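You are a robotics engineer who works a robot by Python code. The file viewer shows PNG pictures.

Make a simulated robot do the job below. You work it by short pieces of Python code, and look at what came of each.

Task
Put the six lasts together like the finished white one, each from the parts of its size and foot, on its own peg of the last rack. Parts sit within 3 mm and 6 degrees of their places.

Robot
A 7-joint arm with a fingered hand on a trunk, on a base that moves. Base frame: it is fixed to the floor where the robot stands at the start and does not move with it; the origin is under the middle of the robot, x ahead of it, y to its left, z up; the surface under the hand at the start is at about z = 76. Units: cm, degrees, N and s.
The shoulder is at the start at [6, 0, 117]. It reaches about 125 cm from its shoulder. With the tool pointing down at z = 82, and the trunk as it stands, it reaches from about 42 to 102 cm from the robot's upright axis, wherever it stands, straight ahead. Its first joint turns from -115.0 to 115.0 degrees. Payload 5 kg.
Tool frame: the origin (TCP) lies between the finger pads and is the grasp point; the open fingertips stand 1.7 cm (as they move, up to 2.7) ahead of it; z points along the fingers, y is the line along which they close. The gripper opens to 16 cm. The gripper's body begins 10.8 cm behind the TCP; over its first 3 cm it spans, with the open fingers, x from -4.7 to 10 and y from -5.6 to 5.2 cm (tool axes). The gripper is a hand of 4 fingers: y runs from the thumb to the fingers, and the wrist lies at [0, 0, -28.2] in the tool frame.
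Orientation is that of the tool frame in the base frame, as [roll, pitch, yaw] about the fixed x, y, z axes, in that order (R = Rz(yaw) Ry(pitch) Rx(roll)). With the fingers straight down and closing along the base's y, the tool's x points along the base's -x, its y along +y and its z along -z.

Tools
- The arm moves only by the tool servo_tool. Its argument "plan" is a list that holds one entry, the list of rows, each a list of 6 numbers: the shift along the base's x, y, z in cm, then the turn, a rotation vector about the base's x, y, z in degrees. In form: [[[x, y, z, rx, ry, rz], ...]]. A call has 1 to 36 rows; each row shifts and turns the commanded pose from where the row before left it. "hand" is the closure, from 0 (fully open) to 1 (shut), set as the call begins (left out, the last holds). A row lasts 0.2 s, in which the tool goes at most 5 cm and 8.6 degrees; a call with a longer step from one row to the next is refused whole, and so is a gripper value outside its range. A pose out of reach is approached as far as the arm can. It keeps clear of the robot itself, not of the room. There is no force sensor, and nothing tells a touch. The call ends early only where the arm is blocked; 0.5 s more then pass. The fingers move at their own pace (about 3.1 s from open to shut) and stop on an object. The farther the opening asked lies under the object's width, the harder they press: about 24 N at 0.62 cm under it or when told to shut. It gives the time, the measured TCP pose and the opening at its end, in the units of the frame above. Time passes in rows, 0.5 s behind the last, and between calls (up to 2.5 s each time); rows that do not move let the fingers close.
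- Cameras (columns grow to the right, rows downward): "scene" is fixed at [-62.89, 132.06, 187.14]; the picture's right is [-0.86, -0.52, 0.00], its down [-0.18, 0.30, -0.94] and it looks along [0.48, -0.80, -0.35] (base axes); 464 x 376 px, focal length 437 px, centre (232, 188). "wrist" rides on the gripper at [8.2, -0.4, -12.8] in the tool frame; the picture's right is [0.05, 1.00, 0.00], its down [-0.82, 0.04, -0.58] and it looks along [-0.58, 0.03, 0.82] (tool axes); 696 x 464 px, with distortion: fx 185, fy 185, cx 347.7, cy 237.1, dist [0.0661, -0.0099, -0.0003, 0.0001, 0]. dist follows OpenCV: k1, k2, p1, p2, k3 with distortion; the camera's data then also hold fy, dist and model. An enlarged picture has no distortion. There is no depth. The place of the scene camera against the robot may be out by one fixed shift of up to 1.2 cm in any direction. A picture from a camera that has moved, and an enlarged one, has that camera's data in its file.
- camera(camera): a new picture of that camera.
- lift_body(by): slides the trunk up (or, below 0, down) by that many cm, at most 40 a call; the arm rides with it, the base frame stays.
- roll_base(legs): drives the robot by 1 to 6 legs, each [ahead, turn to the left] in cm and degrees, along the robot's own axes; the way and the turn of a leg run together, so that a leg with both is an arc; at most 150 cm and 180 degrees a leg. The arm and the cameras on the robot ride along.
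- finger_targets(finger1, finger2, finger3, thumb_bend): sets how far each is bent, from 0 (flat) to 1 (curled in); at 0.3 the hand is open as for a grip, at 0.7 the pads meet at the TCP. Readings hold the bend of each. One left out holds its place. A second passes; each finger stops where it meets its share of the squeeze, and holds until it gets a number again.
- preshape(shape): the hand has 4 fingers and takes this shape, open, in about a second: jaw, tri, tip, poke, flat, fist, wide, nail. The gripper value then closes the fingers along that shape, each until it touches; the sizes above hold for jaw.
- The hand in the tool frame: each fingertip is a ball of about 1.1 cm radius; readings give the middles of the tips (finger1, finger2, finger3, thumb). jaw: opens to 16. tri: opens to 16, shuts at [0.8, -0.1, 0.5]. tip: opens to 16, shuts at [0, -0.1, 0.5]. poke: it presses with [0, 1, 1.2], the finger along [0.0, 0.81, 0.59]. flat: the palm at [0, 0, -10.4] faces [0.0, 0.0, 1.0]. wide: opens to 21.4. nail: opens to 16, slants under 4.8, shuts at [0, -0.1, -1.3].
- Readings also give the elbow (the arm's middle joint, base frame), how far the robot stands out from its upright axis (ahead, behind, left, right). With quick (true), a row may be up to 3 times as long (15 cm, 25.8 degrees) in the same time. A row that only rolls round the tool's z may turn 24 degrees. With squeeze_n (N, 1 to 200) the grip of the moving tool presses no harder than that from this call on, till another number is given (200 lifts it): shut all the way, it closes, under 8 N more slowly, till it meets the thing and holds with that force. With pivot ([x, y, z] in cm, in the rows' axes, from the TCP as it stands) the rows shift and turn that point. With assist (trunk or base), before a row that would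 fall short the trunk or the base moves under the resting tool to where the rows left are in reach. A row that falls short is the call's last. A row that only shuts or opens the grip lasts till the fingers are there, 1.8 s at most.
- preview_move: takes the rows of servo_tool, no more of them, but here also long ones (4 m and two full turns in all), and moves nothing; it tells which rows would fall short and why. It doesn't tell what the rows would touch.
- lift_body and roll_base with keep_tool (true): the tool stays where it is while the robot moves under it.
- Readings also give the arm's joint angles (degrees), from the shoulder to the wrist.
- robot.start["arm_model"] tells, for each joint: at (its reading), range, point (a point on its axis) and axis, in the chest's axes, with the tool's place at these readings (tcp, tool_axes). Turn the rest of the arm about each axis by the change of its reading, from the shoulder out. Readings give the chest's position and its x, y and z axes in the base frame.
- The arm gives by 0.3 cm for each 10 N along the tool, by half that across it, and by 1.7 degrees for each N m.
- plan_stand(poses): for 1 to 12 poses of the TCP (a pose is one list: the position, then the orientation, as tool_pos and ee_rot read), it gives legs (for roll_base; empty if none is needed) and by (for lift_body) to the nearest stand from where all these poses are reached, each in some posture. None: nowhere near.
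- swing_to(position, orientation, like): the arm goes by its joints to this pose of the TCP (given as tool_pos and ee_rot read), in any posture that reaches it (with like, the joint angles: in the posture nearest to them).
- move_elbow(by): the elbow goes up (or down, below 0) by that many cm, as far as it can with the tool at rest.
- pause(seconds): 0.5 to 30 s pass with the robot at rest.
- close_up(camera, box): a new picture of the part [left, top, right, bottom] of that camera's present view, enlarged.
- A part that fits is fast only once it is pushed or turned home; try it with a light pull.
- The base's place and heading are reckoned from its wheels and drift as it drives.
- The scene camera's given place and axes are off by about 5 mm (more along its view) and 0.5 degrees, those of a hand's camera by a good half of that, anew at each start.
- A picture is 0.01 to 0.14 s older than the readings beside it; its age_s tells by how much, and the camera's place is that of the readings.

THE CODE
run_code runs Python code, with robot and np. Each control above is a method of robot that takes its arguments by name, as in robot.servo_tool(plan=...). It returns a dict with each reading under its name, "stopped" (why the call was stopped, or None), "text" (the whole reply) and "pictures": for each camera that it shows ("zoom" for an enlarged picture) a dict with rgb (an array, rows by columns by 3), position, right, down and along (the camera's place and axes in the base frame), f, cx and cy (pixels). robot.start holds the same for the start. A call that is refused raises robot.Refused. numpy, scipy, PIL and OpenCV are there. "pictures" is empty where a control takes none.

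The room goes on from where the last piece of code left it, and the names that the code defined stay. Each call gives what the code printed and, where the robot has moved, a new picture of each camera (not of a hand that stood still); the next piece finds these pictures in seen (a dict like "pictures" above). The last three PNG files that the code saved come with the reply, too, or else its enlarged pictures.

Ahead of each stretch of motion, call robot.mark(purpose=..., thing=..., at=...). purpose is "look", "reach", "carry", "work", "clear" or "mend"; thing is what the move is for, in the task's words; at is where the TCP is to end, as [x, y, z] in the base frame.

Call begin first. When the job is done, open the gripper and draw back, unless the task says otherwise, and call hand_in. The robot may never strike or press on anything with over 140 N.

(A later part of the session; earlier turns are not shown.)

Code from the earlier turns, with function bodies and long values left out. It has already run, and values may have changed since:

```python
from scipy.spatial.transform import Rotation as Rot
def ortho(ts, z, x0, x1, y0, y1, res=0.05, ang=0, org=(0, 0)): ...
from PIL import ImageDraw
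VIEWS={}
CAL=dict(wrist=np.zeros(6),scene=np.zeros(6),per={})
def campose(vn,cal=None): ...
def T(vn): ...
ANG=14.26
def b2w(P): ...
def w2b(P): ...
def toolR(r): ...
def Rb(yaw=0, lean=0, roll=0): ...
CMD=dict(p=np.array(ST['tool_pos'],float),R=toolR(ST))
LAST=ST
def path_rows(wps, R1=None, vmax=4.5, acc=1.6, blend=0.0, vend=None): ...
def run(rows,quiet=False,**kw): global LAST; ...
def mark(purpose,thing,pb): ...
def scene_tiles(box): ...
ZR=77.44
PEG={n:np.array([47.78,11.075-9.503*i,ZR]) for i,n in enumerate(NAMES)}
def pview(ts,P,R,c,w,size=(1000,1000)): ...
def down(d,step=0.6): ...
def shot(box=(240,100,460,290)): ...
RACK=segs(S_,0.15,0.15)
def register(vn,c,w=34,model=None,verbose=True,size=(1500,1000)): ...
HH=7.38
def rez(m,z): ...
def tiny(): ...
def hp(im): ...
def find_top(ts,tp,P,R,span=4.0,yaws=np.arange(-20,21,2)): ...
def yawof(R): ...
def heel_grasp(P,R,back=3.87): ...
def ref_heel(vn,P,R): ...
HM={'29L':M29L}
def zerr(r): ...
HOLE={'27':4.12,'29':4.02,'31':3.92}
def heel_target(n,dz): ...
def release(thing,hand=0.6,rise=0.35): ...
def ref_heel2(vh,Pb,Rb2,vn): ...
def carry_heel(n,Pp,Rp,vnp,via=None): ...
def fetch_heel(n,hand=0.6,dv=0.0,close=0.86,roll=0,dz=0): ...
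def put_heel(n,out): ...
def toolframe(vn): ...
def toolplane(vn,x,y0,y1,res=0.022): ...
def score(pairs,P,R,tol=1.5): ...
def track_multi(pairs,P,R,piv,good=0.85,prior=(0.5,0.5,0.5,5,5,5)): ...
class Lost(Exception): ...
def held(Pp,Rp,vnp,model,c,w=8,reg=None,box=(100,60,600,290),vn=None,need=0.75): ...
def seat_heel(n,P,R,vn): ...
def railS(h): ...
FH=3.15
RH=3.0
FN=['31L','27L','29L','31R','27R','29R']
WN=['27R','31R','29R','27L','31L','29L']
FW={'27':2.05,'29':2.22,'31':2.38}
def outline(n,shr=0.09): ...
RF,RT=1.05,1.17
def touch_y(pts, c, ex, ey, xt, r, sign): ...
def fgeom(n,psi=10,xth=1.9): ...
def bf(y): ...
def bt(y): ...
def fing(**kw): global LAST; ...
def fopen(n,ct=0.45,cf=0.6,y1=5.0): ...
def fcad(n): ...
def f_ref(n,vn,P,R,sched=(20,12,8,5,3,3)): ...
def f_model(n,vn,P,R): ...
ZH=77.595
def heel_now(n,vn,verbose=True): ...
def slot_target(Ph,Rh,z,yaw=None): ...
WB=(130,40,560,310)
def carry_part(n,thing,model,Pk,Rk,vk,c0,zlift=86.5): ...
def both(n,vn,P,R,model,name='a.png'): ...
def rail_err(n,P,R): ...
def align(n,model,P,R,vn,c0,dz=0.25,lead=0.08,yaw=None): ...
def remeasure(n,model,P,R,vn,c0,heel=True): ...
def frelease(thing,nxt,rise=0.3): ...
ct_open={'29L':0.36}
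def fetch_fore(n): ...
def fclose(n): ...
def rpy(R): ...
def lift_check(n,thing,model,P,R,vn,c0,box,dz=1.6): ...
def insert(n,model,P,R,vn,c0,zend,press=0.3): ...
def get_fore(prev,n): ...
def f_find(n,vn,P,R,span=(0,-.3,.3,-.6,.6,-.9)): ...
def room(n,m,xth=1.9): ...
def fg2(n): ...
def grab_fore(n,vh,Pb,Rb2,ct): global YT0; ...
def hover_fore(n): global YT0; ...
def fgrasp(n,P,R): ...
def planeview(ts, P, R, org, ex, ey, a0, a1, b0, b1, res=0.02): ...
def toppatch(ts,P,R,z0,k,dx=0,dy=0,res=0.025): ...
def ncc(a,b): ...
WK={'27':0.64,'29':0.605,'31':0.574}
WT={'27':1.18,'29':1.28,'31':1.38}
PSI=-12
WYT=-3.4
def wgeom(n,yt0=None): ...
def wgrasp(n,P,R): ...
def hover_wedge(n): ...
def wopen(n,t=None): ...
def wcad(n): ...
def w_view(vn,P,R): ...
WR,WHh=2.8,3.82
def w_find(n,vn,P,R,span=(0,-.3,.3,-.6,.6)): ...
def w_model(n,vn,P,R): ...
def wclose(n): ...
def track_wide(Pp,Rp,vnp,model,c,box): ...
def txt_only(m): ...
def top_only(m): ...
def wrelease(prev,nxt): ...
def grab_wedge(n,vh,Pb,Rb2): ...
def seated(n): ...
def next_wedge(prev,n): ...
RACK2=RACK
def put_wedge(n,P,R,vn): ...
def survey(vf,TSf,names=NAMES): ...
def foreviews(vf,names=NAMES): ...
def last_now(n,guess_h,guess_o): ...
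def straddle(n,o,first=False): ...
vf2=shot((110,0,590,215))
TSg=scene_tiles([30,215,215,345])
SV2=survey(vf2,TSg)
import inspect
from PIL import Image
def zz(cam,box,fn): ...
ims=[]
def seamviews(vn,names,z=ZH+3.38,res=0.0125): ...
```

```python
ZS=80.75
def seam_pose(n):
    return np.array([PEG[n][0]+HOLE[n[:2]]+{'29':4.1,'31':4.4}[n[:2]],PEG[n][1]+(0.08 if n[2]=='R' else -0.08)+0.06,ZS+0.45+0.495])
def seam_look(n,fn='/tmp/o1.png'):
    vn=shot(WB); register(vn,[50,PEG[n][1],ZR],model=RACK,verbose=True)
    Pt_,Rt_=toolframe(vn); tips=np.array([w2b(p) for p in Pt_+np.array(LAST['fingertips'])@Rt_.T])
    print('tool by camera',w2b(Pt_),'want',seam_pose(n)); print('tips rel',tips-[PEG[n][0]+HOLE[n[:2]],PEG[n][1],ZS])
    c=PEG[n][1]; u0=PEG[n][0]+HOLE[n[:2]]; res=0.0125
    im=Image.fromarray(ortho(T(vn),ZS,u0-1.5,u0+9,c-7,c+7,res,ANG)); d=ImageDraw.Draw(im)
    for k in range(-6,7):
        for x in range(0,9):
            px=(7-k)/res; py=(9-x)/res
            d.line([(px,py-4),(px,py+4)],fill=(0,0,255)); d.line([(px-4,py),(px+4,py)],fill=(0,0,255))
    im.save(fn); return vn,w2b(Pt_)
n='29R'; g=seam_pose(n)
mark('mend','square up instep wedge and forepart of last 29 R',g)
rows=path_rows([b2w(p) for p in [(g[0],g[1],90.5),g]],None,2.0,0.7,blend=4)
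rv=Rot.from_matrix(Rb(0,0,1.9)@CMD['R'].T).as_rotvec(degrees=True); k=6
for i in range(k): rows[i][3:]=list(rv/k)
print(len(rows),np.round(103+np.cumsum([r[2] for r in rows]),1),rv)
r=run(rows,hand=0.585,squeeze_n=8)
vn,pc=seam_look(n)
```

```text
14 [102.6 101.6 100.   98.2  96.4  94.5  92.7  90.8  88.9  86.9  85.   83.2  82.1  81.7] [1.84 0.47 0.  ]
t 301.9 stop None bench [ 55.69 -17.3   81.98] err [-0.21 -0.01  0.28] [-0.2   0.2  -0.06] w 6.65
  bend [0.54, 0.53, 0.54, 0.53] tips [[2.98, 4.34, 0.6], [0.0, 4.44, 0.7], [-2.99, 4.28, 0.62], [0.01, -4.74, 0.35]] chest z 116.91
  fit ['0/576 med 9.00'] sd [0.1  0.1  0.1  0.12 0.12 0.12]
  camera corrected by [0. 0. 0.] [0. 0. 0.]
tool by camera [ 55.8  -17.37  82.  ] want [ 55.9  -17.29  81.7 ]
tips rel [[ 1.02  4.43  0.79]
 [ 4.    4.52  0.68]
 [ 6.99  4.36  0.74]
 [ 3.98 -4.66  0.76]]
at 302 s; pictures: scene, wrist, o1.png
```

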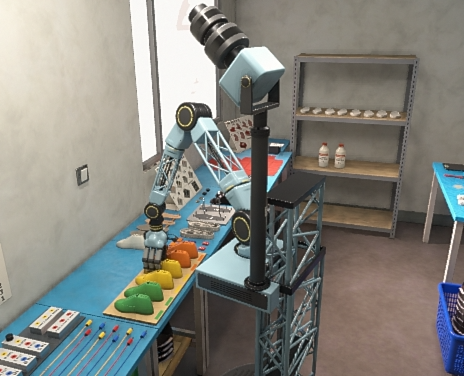

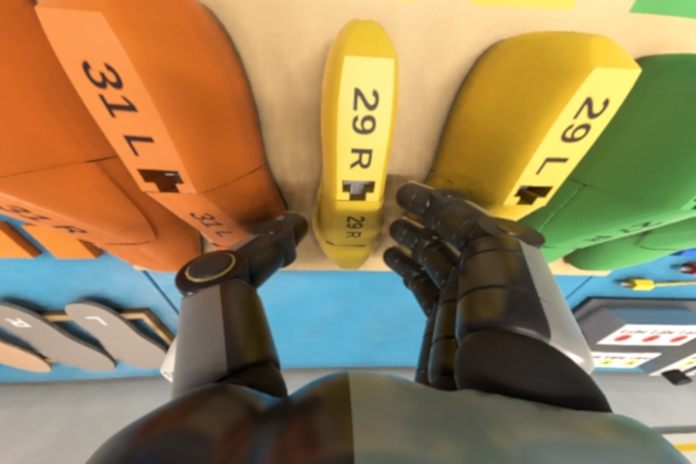

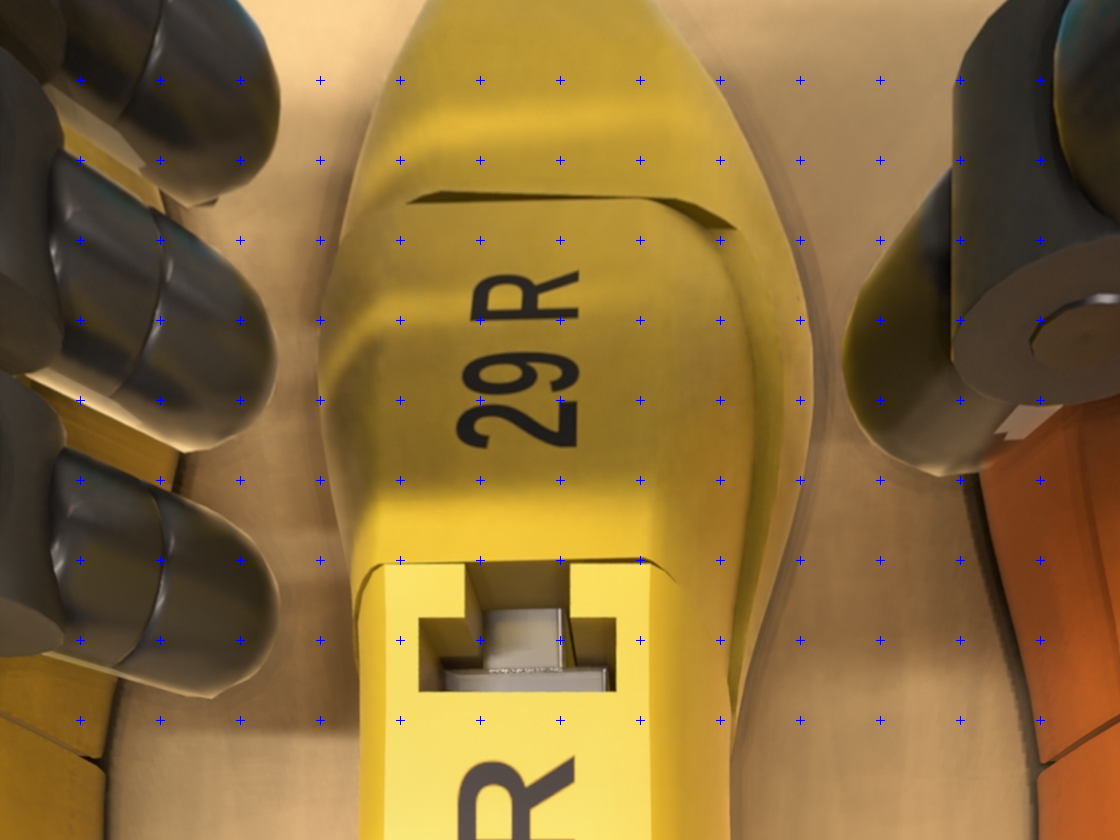

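```python
z1=zz('wrist',(385,150,565,290),'/tmp/z1.png')
z2=zz('wrist',(130,150,310,290),'/tmp/z2.png')
z3=zz('scene',(125,245,202,307),'/tmp/z3.png')
print(w2b(campose(vn)[0]), w2b(z1['position']))
print(type(RACK),RACK.keys(),RACK['pts'].min(0),RACK['pts'].max(0)); print(RACK2['pts'].shape,RACK2['pts'].min(0),RACK2['pts'].max(0))
```

```text
[ 47.59 -18.39  94.57] [ 47.74 -18.06  94.73]
<class 'dict'> dict_keys(['pts', 'tan', 'nrm']) [ 41.3  -39.44  77.44] [42.9  14.07 77.44]
(576, 3) [ 41.3  -39.44  77.44] [42.9  14.07 77.44]
at 302 s; pictures: z1.png, z2.png, z3.png
```

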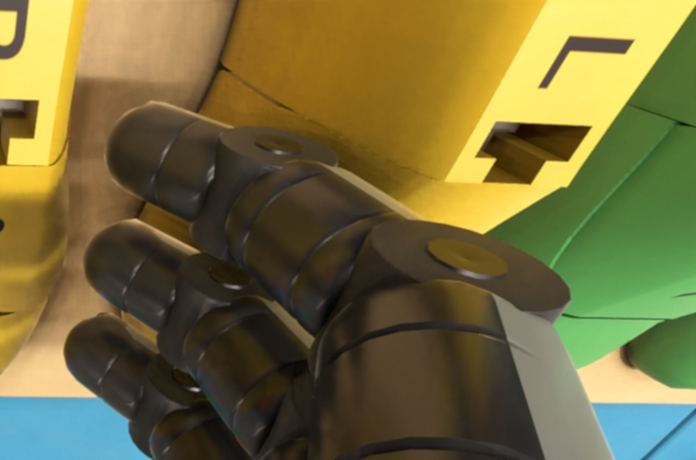

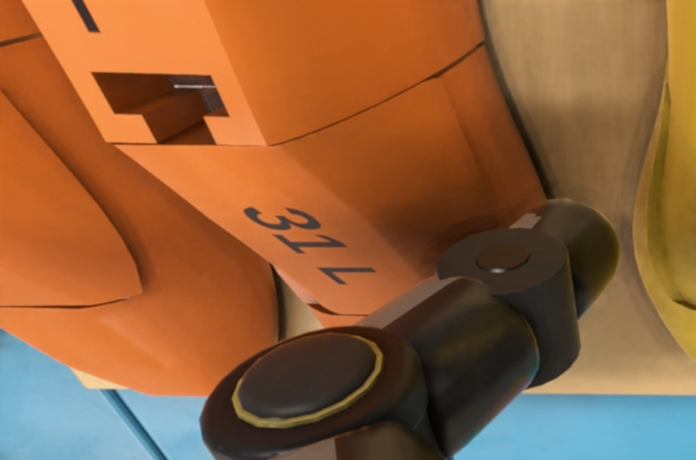

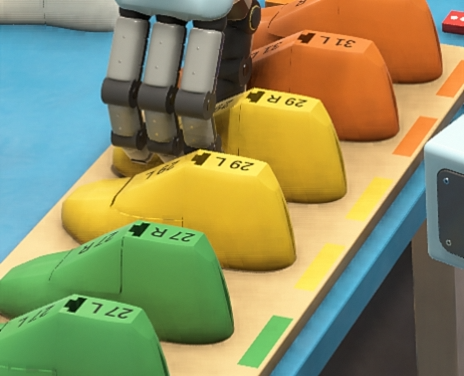

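```python
def heels_in(vn,names):
    out={}
    for m in names:
        Ph,Rh=SV2[m]; v=pview(T(vn),Ph,Rh,(-3,0,HH),11)
        s,P1,R1=track_multi([(v,HM[m],3)],Ph,Rh,(-3,0,HH),good=0.75,prior=(.3,.3,.3,.3,.3,2))
        hole0=w2b(Ph+Rh@[-HOLE[m[:2]],0,HH]); hole1=w2b(P1+R1@[-HOLE[m[:2]],0,HH])
        print(m,'match %.2f'%s,'hole top moved',hole1-hole0,'yaw %.2f -> %.2f'%(yawof(Rh),yawof(R1)))
        out[m]=(P1,R1)
    return out
heels_in(vn,['29L','29R','31L'])
print(LAST['text'])
```

```text
29L match 0.48 hole top moved [ 0.08 -0.05  0.09] yaw -0.84 -> -1.18
29R match 0.96 hole top moved [0.08 0.01 0.11] yaw 0.22 -> 0.01
31L match 0.56 hole top moved [ 0.06 -0.02 -0.12] yaw 0.50 -> 0.72
t: 301.9
tool_pos: [58.24, -3.05, 81.98]
ee_rot: [178.3, -0.2, -165.8]
grip_width: 6.65
shape: jaw
bend: [0.54, 0.53, 0.54, 0.53]
fingertips: [[2.98, 4.34, 0.6], [0.0, 4.44, 0.7], [-2.99, 4.28, 0.62], [0.01, -4.74, 0.35]]
joint angles: [19.2, 40.8, 17.5, 123.5, -29.5, 20.1, -81.8]
elbow: [40.23, -10.61, 152.04]
joints allow a turn about the tool's z of: [340.0, -120.0]
trunk travel left (down, up): [-52.5, 46.5]
robot x, y, heading: [0.24, -0.27, -0.1]
stands out: [65.0, 31.0, 35.0, 35.0]
chest position: [-0.01, -0.01, 116.91]
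chest axes: [[1.0, 0.0, -0.0002], [0.0, 1.0, 0.0], [0.0002, 0.0, 1.0]]
at 302 s; pictures: none, as the robot has not moved
```

```python
def seam_pic(n,fn='/tmp/o1.png',w=7):
    vn=shot(WB); CAL['per'].pop(vn,None)
    c=PEG[n][1]; u0=PEG[n][0]+HOLE[n[:2]]; res=0.0125
    im=Image.fromarray(ortho(T(vn),ZS,u0-1.5,u0+9,c-w,c+w,res,ANG)); d=ImageDraw.Draw(im)
    for k in range(-6,7):
        for x in range(0,9):
            px=(w-k)/res; py=(9-x)/res
            d.line([(px,py-4),(px,py+4)],fill=(0,0,255)); d.line([(px-4,py),(px+4,py)],fill=(0,0,255))
    im.save(fn); print('camera',w2b(campose(vn)[0])); heels_in(vn,[n]); return vn
d=b2w([0.05,0.12,0])-b2w([0,0,0])
mark('mend','square up instep wedge and forepart of last 29 R',w2b(CMD['p']+d))
r=run([list(d)+[0,0,0],[0]*6,[0]*6],hand=1-5.05/16)
vn=seam_pic('29R')
```

```text
t 303.0 stop None bench [ 55.77 -17.21  82.1 ] err [-0.18 -0.03  0.4 ] [-0.2   0.2  -0.16] w 5.08
  bend [0.57, 0.57, 0.57, 0.57] tips [[2.99, 3.61, 0.59], [0.01, 3.61, 0.58], [-2.96, 3.59, 0.57], [0.05, -3.78, 0.32]] chest z 116.91
camera [ 47.71 -18.34  94.7 ]
29R match 0.96 hole top moved [ 0.15 -0.08  0.2 ] yaw 0.22 -> 0.06
at 303 s; pictures: scene, wrist, o1.png
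```

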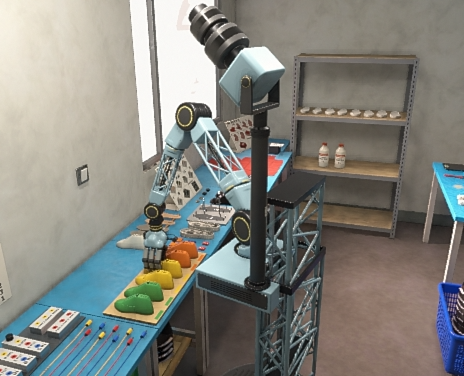

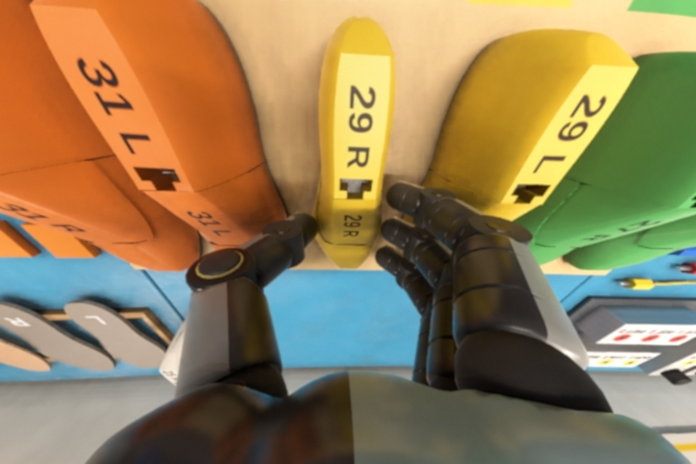

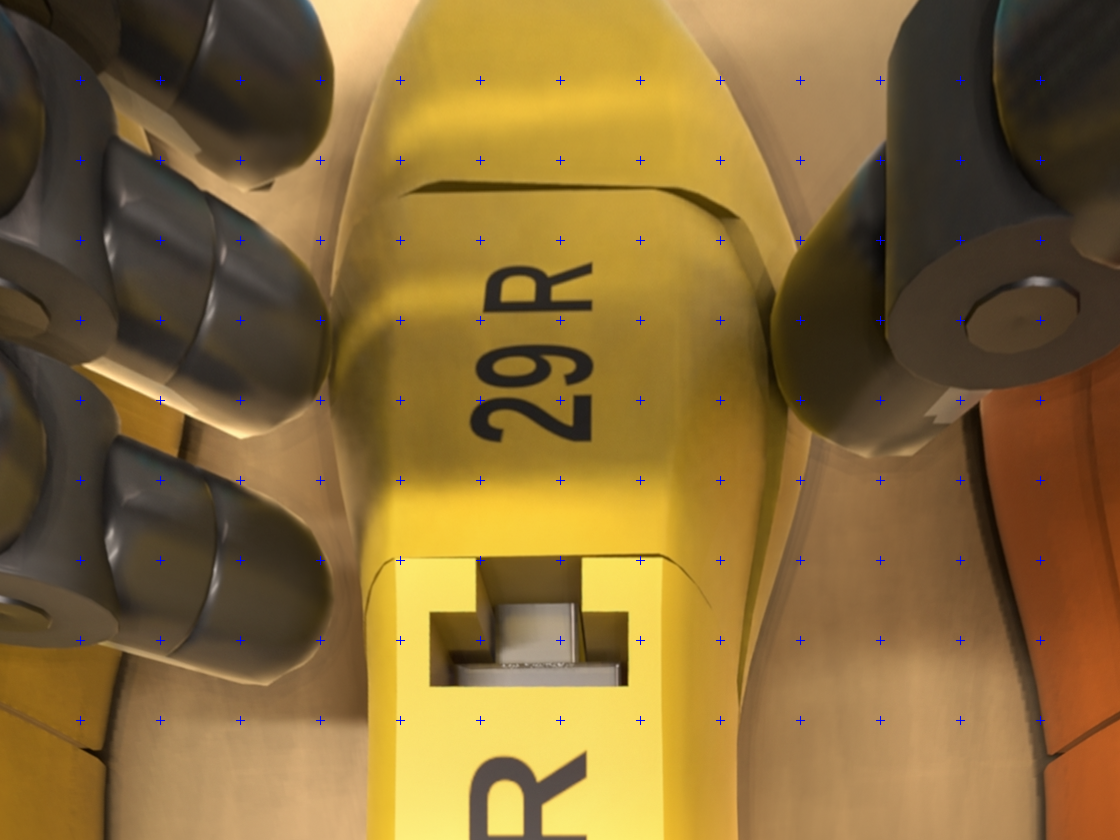

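```python
r=run([[0]*6,[0]*6],hand=1-4.72/16,squeeze_n=6)
vn=seam_pic('29R')
```

```text
t 303.9 stop None bench [ 55.78 -17.21  82.1 ] err [-0.17 -0.04  0.4 ] [-0.2   0.2  -0.06] w 4.62
  bend [0.59, 0.58, 0.59, 0.58] tips [[2.99, 3.28, 0.63], [-0.05, 3.35, 0.61], [-3.01, 3.24, 0.57], [0.0, -3.6, 0.41]] chest z 116.91
camera [ 47.72 -18.34  94.7 ]
29R match 0.97 hole top moved [ 0.16 -0.08  0.21] yaw 0.22 -> 0.12
at 304 s; pictures: scene, wrist, o1.png
```

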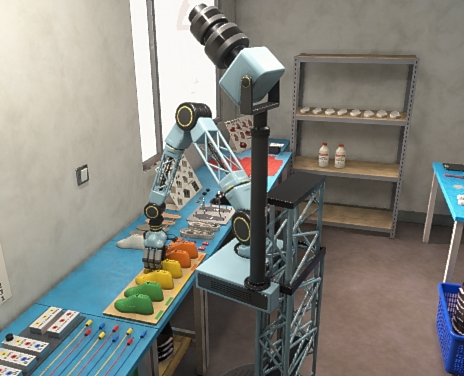

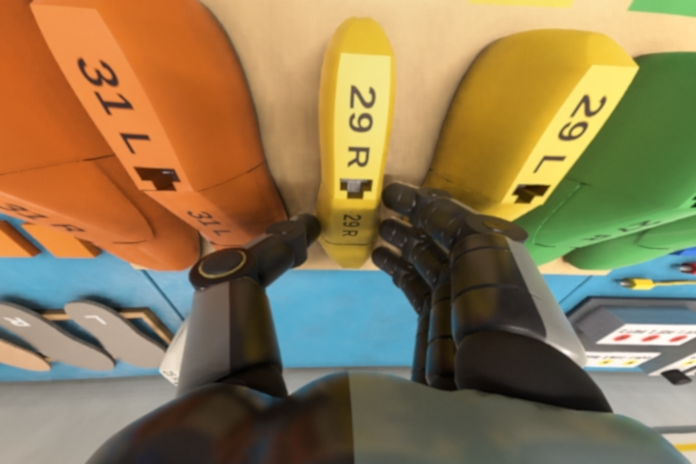

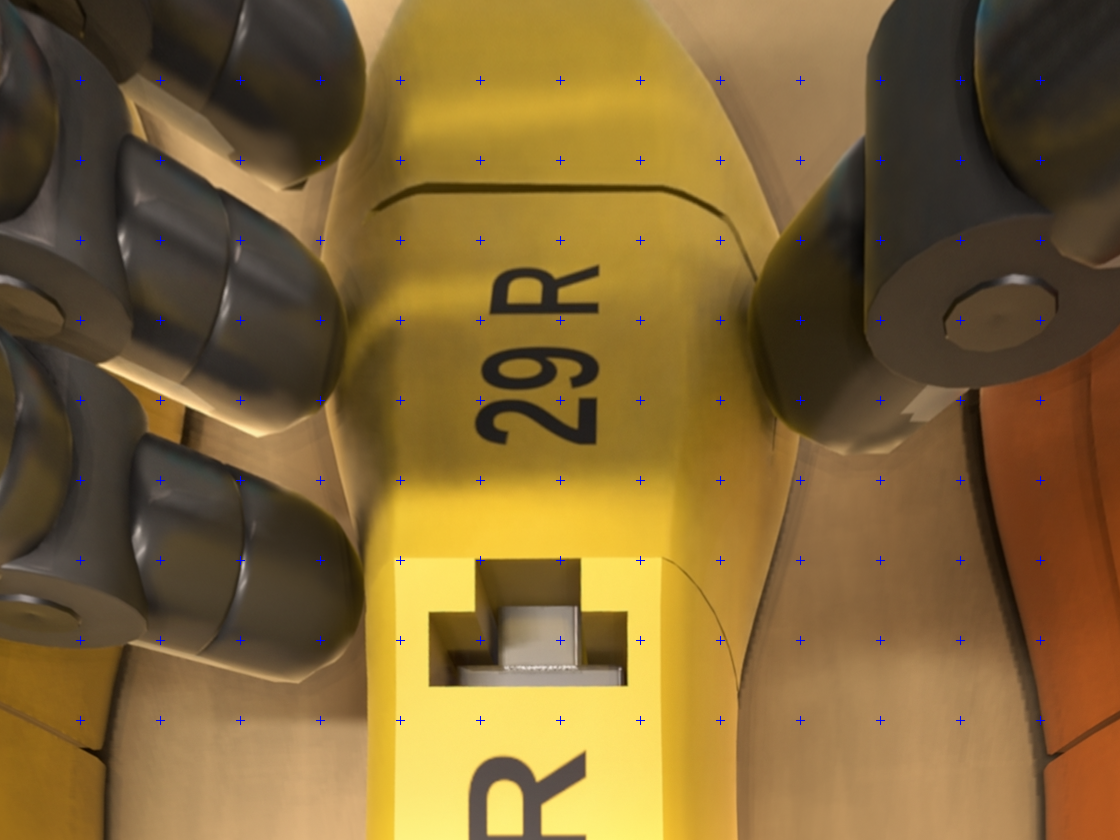

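```python
def seam_next(n,dv=0.08,dz=-0.1):
    g=seam_pose(n)+[0.1,dv,dz]; c=w2b(CMD['p'])
    mark('mend','square up instep wedge and forepart of last %s %s'%(n[:2],n[2]),g)
    rows=[[0]*6,[0]*6]+path_rows([b2w(p) for p in [(c[0],c[1],88.6),(g[0],g[1],88.6),g]],None,2.6,0.8,blend=2.5)
    return run(rows,hand=0.6)
r=seam_next('31L')
vn=seam_pic('31L')
```

```text
t 308.0 stop None bench [ 56.07 -27.03  81.79] err [-0.13 -0.16  0.19] [-0.2   0.2  -0.16] w 6.39
  bend [0.54, 0.54, 0.54, 0.54] tips [[2.99, 4.24, 0.55], [-0.05, 4.23, 0.54], [-3.03, 4.22, 0.58], [-0.03, -4.5, 0.38]] chest z 116.91
camera [ 48.1  -28.07  94.39]
31L match 0.98 hole top moved [ 0.2  -0.15 -0.12] yaw 0.50 -> 0.23
at 308 s; pictures: scene, wrist, o1.png
```

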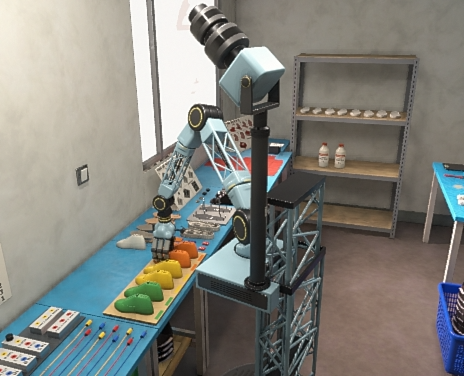

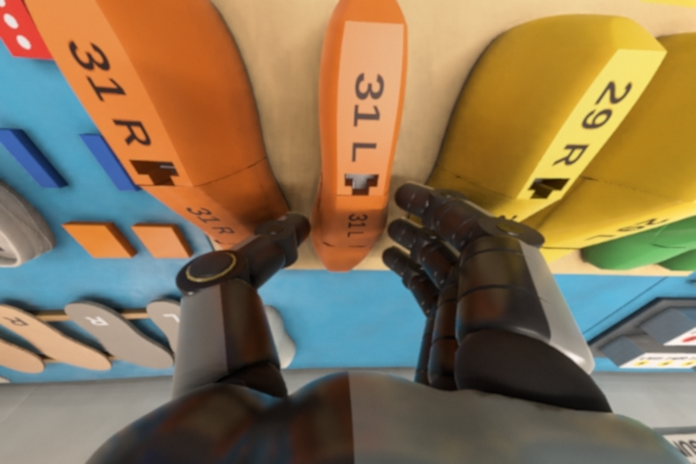

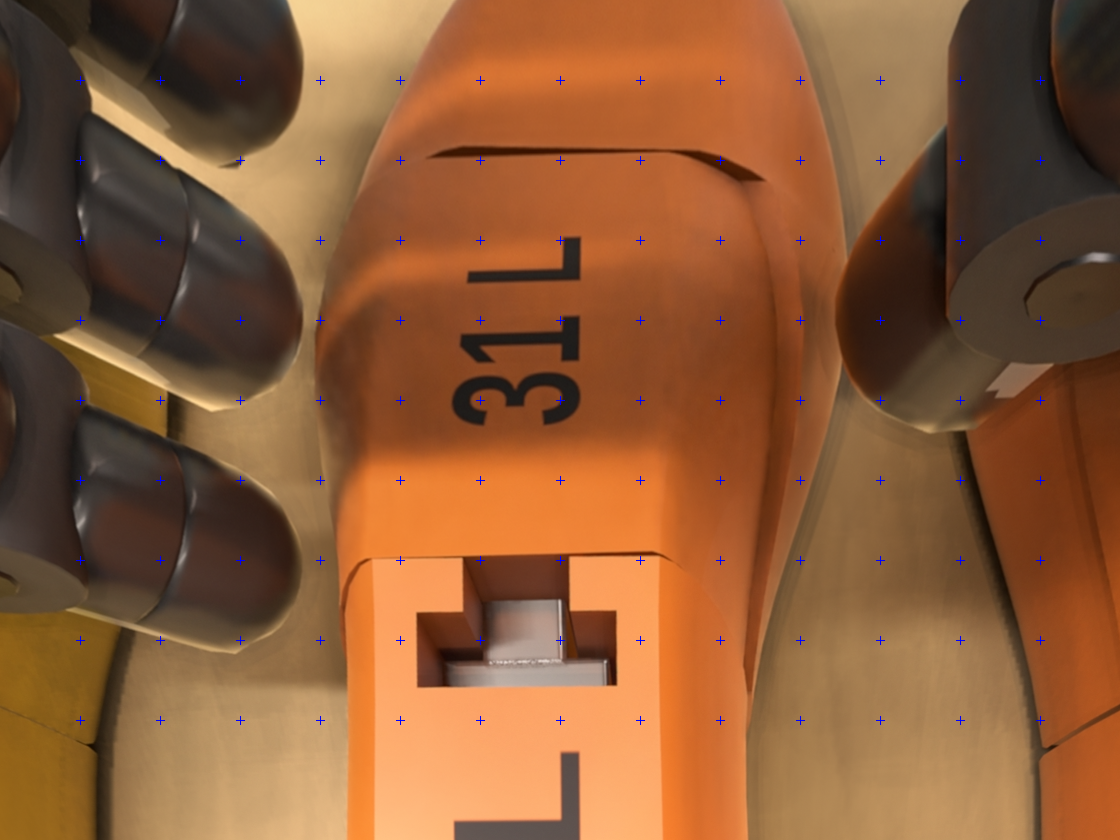

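```python
d=b2w([0,0.08,0])-b2w([0,0,0])
r=run([list(d)+[0,0,0],[0]*6,[0]*6,[0]*6],hand=1-5.12/16,squeeze_n=6)
vn=seam_pic('31L')
```

```text
t 309.9 stop None bench [ 56.06 -26.83  81.64] err [-0.14 -0.04  0.04] [-0.2   0.1  -0.06] w 5.09
  bend [0.58, 0.57, 0.58, 0.57] tips [[2.94, 3.56, 0.56], [-0.02, 3.7, 0.67], [-2.95, 3.51, 0.48], [-0.01, -3.71, 0.5]] chest z 116.91
camera [ 47.88 -27.99  94.36]
31L match 0.98 hole top moved [ 0.02 -0.2  -0.2 ] yaw 0.50 -> 0.12
at 310 s; pictures: scene, wrist, o1.png
```

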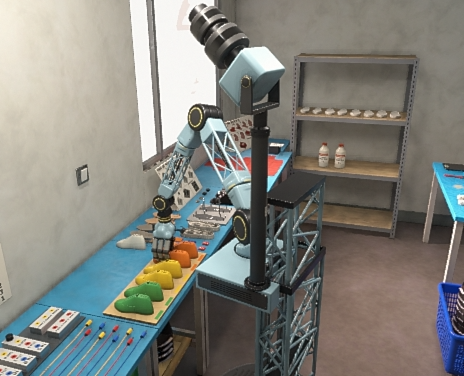

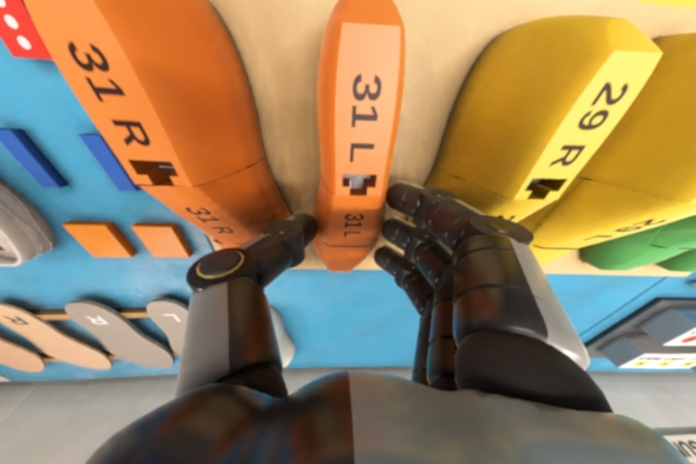

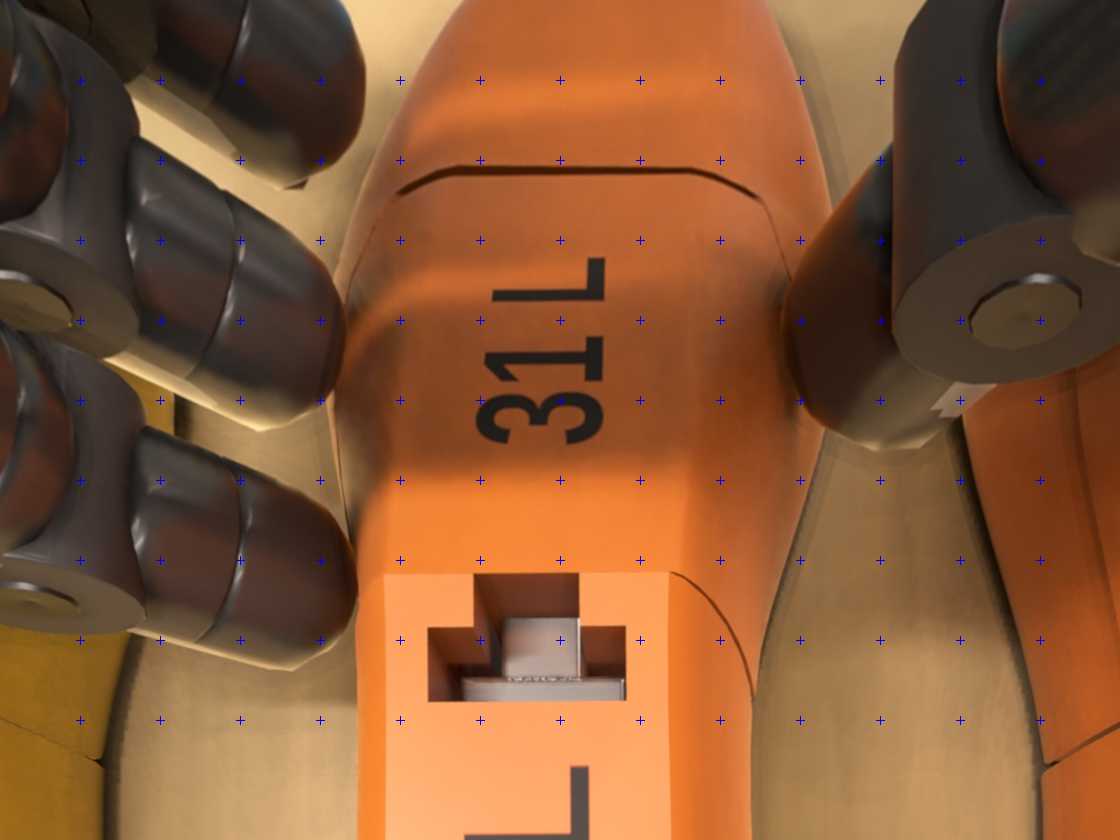

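```python
r=seam_next('31R',dv=0.12)
vn=seam_pic('31R')
```

```text
t 313.9 stop None bench [ 56.17 -36.26  81.86] err [-0.03 -0.08  0.26] [-0.2   0.2  -0.16] w 6.31
  bend [0.54, 0.54, 0.54, 0.54] tips [[3.01, 4.18, 0.54], [0.02, 4.17, 0.74], [-2.97, 4.22, 0.63], [-0.06, -4.34, 0.43]] chest z 116.91
camera [ 47.89 -37.21  94.29]
31R match 0.92 hole top moved [0.08 0.08 0.04] yaw 1.19 -> 0.70
at 314 s; pictures: scene, wrist, o1.png
```

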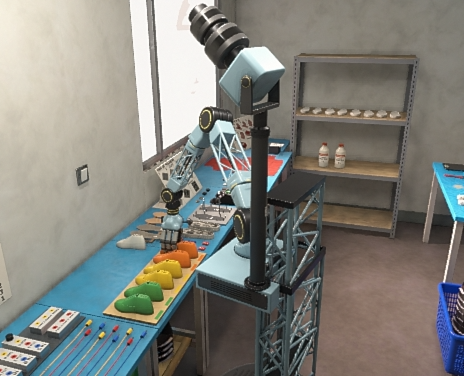

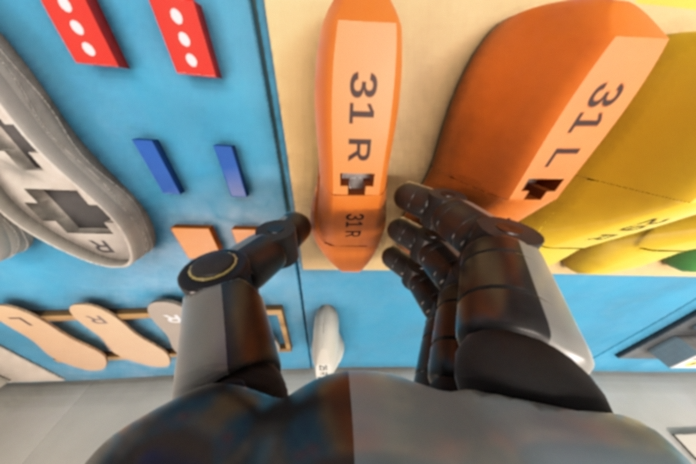

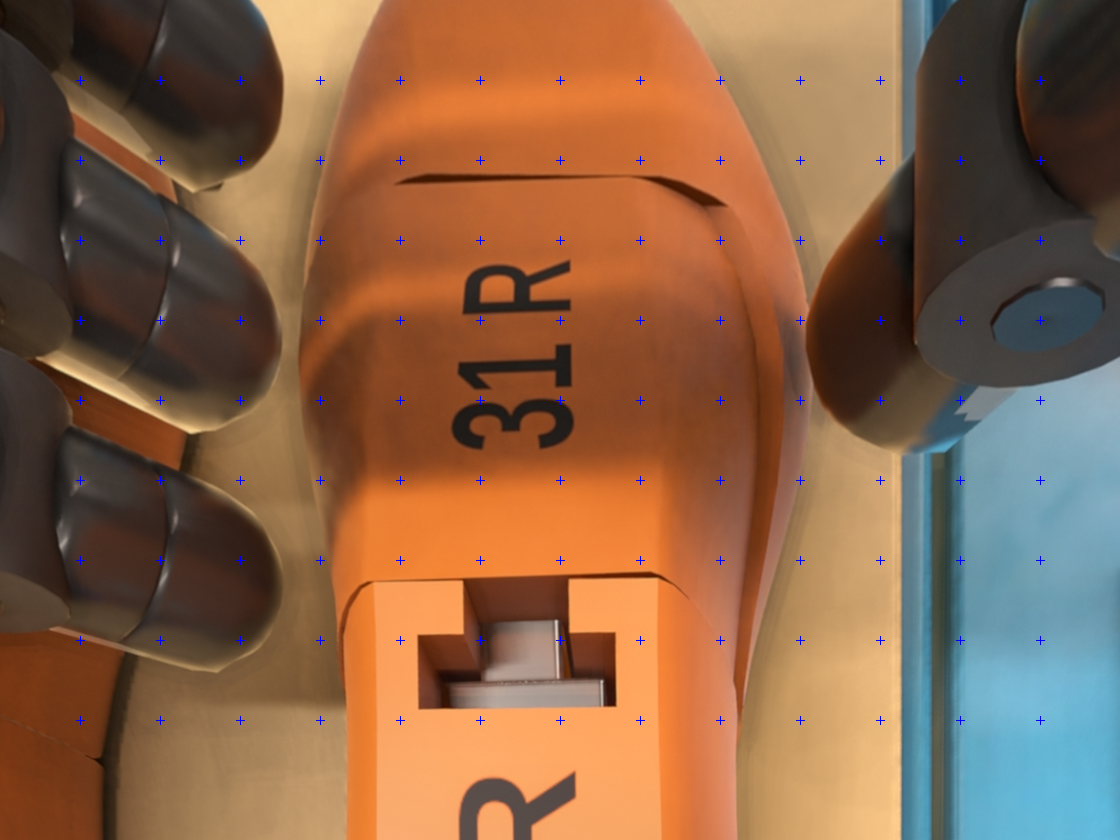

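```python
r=run([[0]*6]*4,hand=1-5.12/16,squeeze_n=6)
vn=seam_pic('31R')
```

```text
t 315.6 stop None bench [ 56.16 -36.25  81.81] err [-0.04 -0.07  0.21] [-0.2   0.1  -0.16] w 4.94
  bend [0.58, 0.57, 0.58, 0.58] tips [[2.93, 3.51, 0.65], [-0.03, 3.71, 0.71], [-3.05, 3.55, 0.66], [0.0, -3.72, 0.41]] chest z 116.91
camera [ 47.73 -37.39  94.37]
31R match 0.97 hole top moved [-0.09 -0.08  0.03] yaw 1.19 -> 0.73
at 316 s; pictures: scene, wrist, o1.png
```

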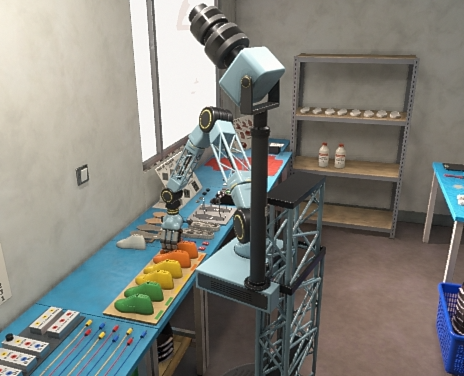

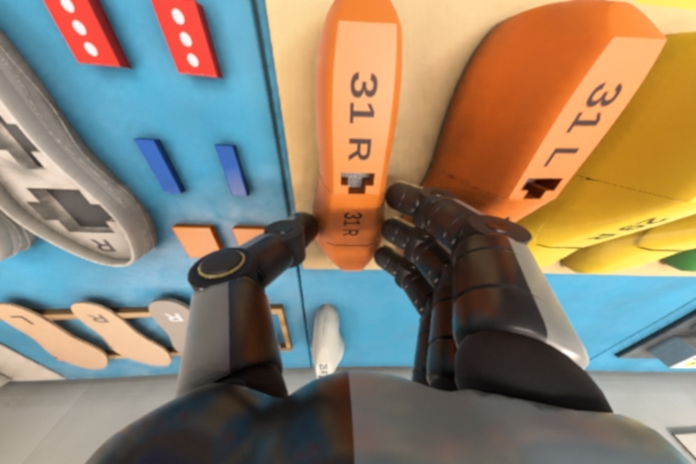

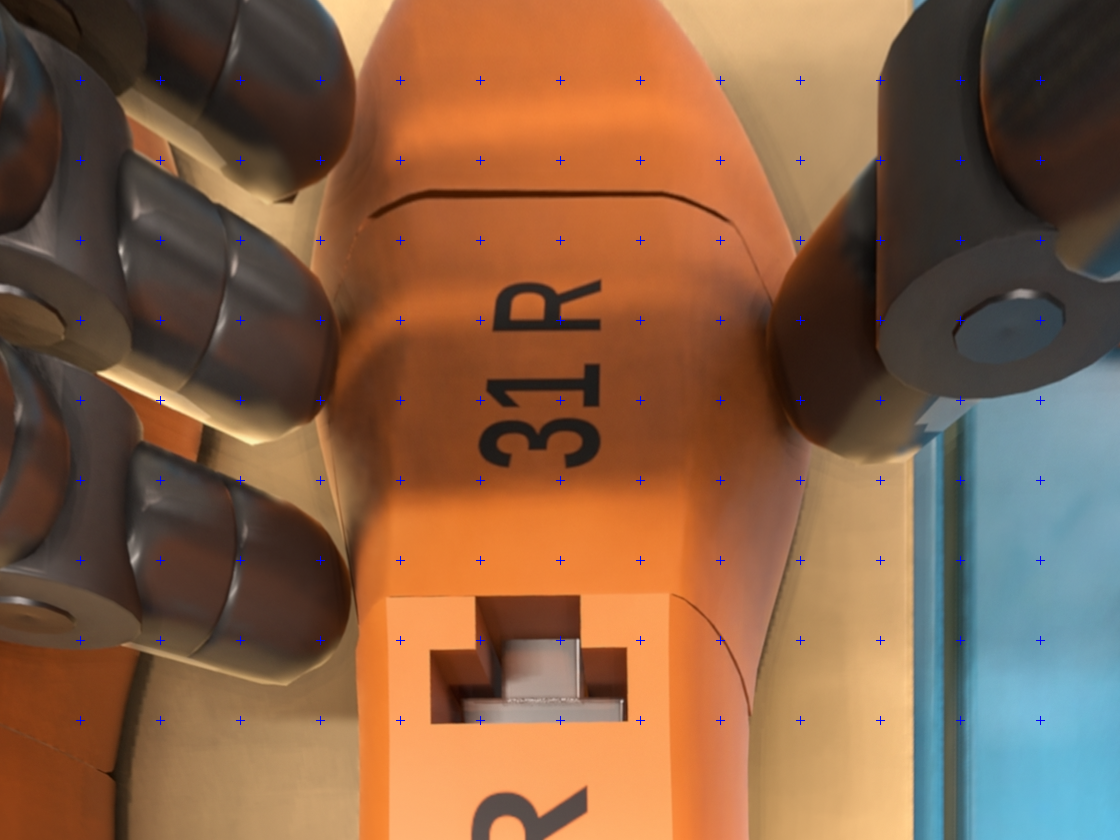

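```python
c=w2b(CMD['p']); end=np.array([58.4,-12.8,103])
mark('clear','last 31 R',end)
rows=[[0]*6,[0]*6]+path_rows([b2w(p) for p in [(c[0],c[1],96),end]],None,3.6,0.9,blend=6)
z=c[2]+np.cumsum([r[2] for r in rows]); k=int(np.argmax(z>89.5))+1
print(k,len(rows),np.round(z,1))
r=run(rows[:k],hand=0.6,quiet=True)
r=run(rows[k:],hand=0,squeeze_n=200)
vf3=shot((100,0,590,230)); register(vf3,[50,-12.7,ZR],w=66,size=(2000,1000))
Image.fromarray(seamviews(vf3,['27L','27R'],ZS)).save('/tmp/o1.png')
Image.fromarray(seamviews(vf3,['29L','29R'],ZS)).save('/tmp/o2.png')
Image.fromarray(seamviews(vf3,['31L','31R'],ZS)).save('/tmp/o3.png')
```

```text
7 17 [ 81.6  81.6  82.1  83.4  85.6  88.6  91.9  95.   97.   98.1  99.1 100.  101.  101.9 102.5 102.9 103. ]
t 320.9 stop None bench [ 58.25 -12.81 103.31] err [-0.15 -0.01  0.31] [-0.3   0.2  -0.16] w 15.98
  bend [0.3, 0.3, 0.3, 0.3] tips [[3.03, 9.14, 0.7], [0.01, 9.17, 0.66], [-3.01, 8.98, 0.63], [0.01, -9.28, 0.31]] chest z 116.91
  fit ['546/576 med 0.17'] sd [0.01 0.02 0.03 0.08 0.12 0.02]
  camera corrected by [ 0.1   0.06 -0.  ] [ 0.05  0.01 -0.04]
at 321 s; pictures: scene, wrist, o1.png, o2.png, o3.png
```

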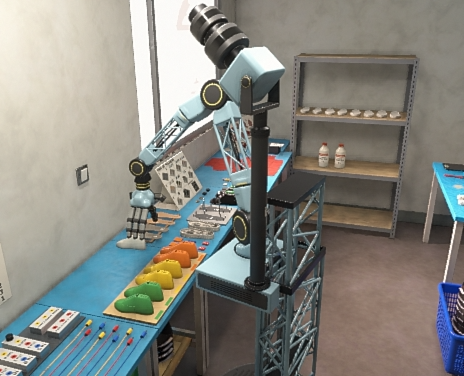

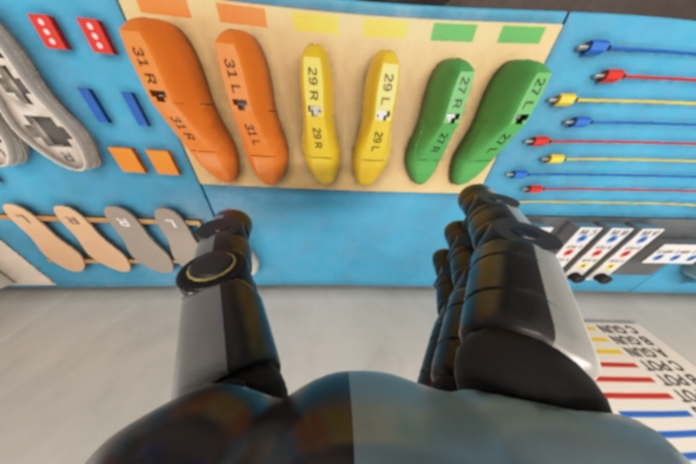

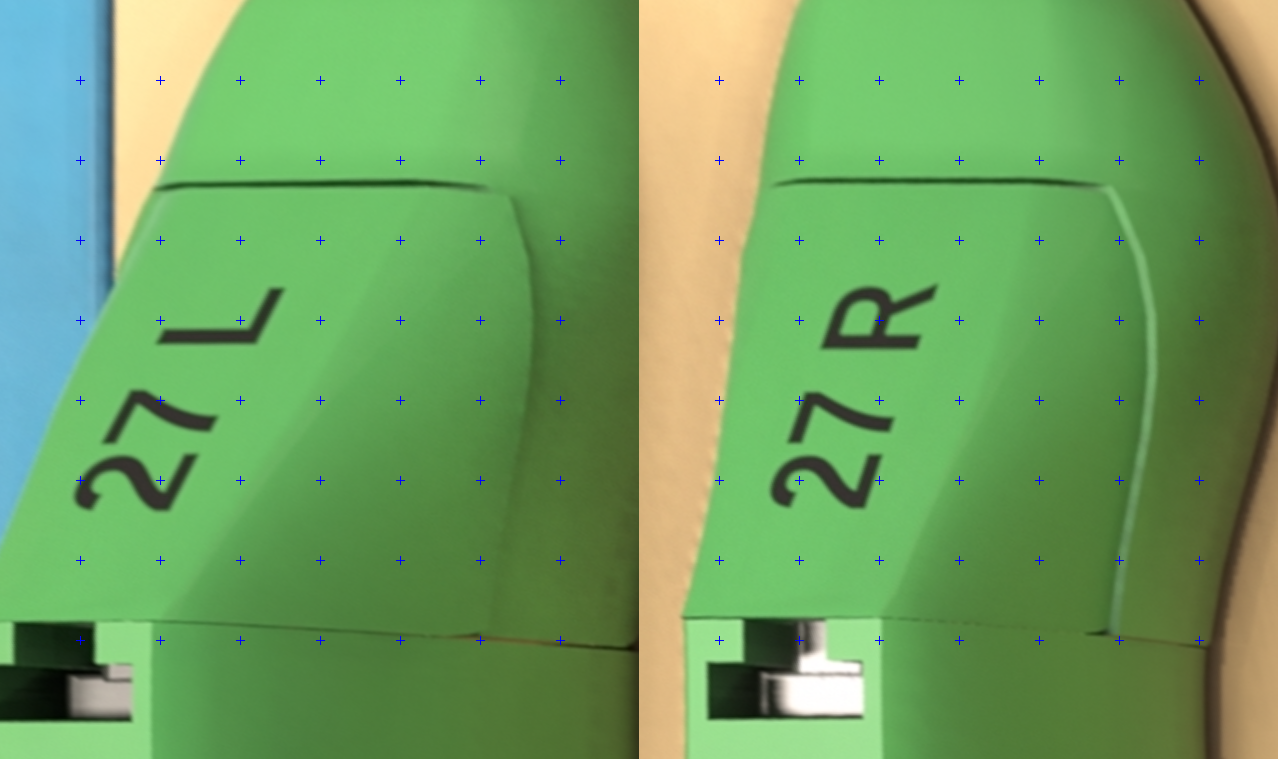

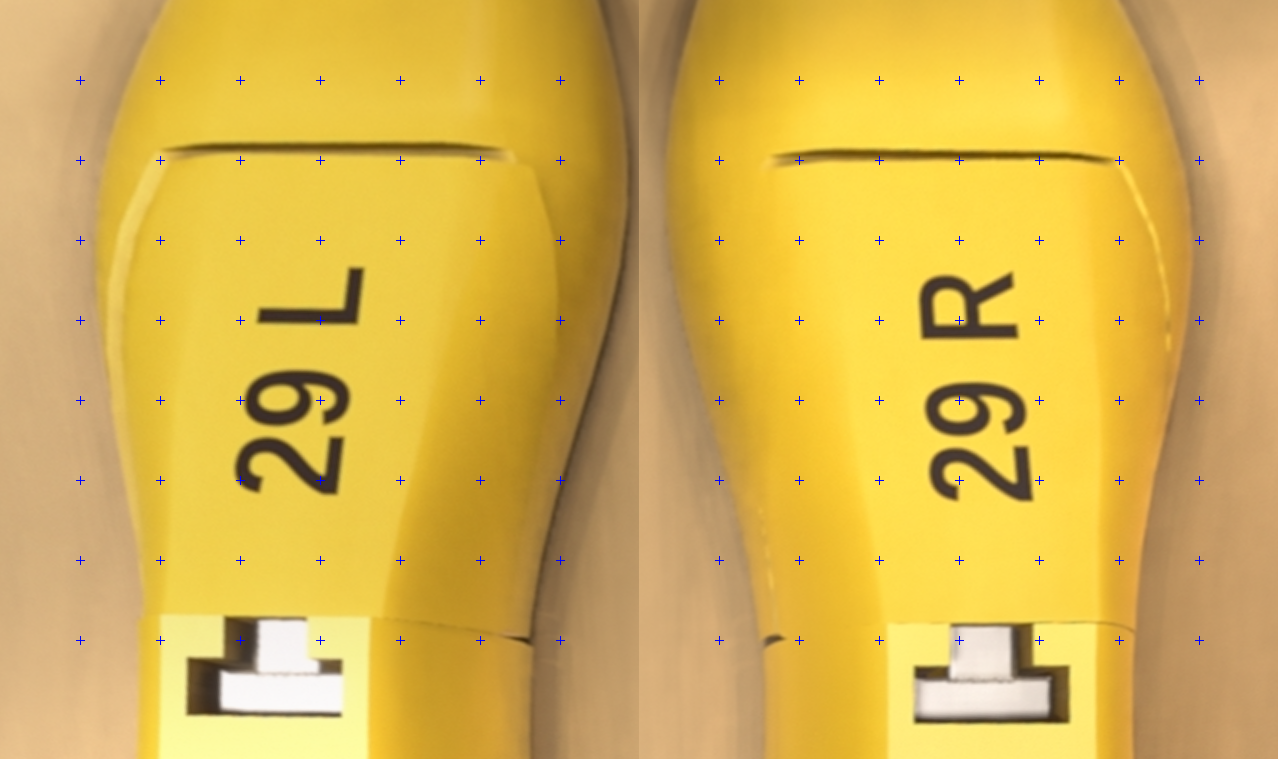

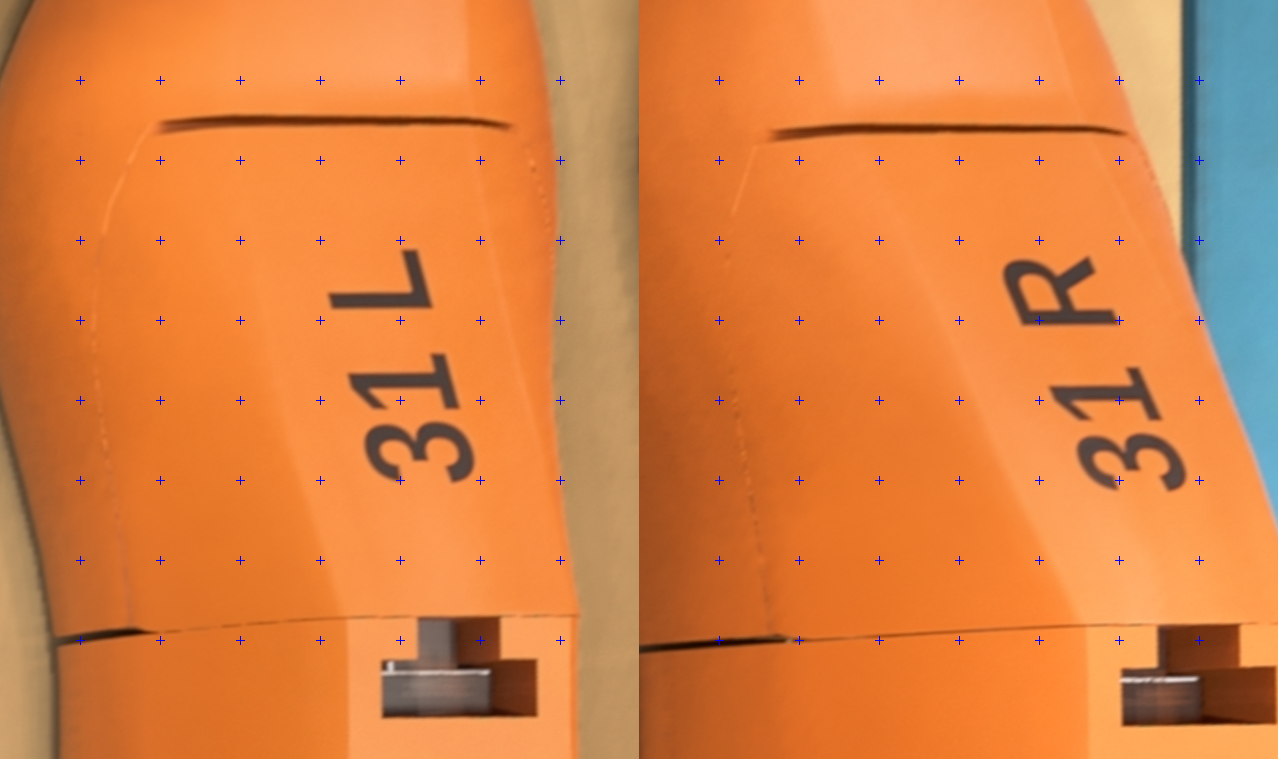

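```python
SV3=survey(vf3,TSg) if False else None
TSh=scene_tiles((105,232,215,325))
SV3=survey(vf3,TSh)
im=foreviews(vf3)
(im if isinstance(im,Image.Image) else Image.fromarray(im)).save('/tmp/f.png')
zz('scene',(105,228,225,325),'/tmp/z3.png');
```

```text
27L heel front [ 4.07 -0.21  0.3 ] yaw -0.41 | wedge in heel [-0.03  0.06  3.45] yaw 0.00 middle off -0.15
27R heel front [ 4.11 -0.06  0.38] yaw 0.04 | wedge in heel [0.01 0.2  3.34] yaw -0.10 middle off 0.13
29L heel front [ 4.06 -0.12  0.16] yaw -0.82 | wedge in heel [-0.01 -0.    3.3 ] yaw -0.53 middle off -0.14
29R heel front [3.95 0.07 0.16] yaw 0.26 | wedge in heel [ 0.05 -0.09  2.78] yaw 0.31 middle off 0.00
31L heel front [3.93 0.05 0.16] yaw 0.34 | wedge in heel [-0.01 -0.04  3.58] yaw 0.43 middle off 0.02
31R heel front [3.83 0.09 0.16] yaw 1.19 | wedge in heel [-0.02 -0.04  3.59] yaw 0.02 middle off 0.05
at 321 s; pictures: f.png, z3.png
```

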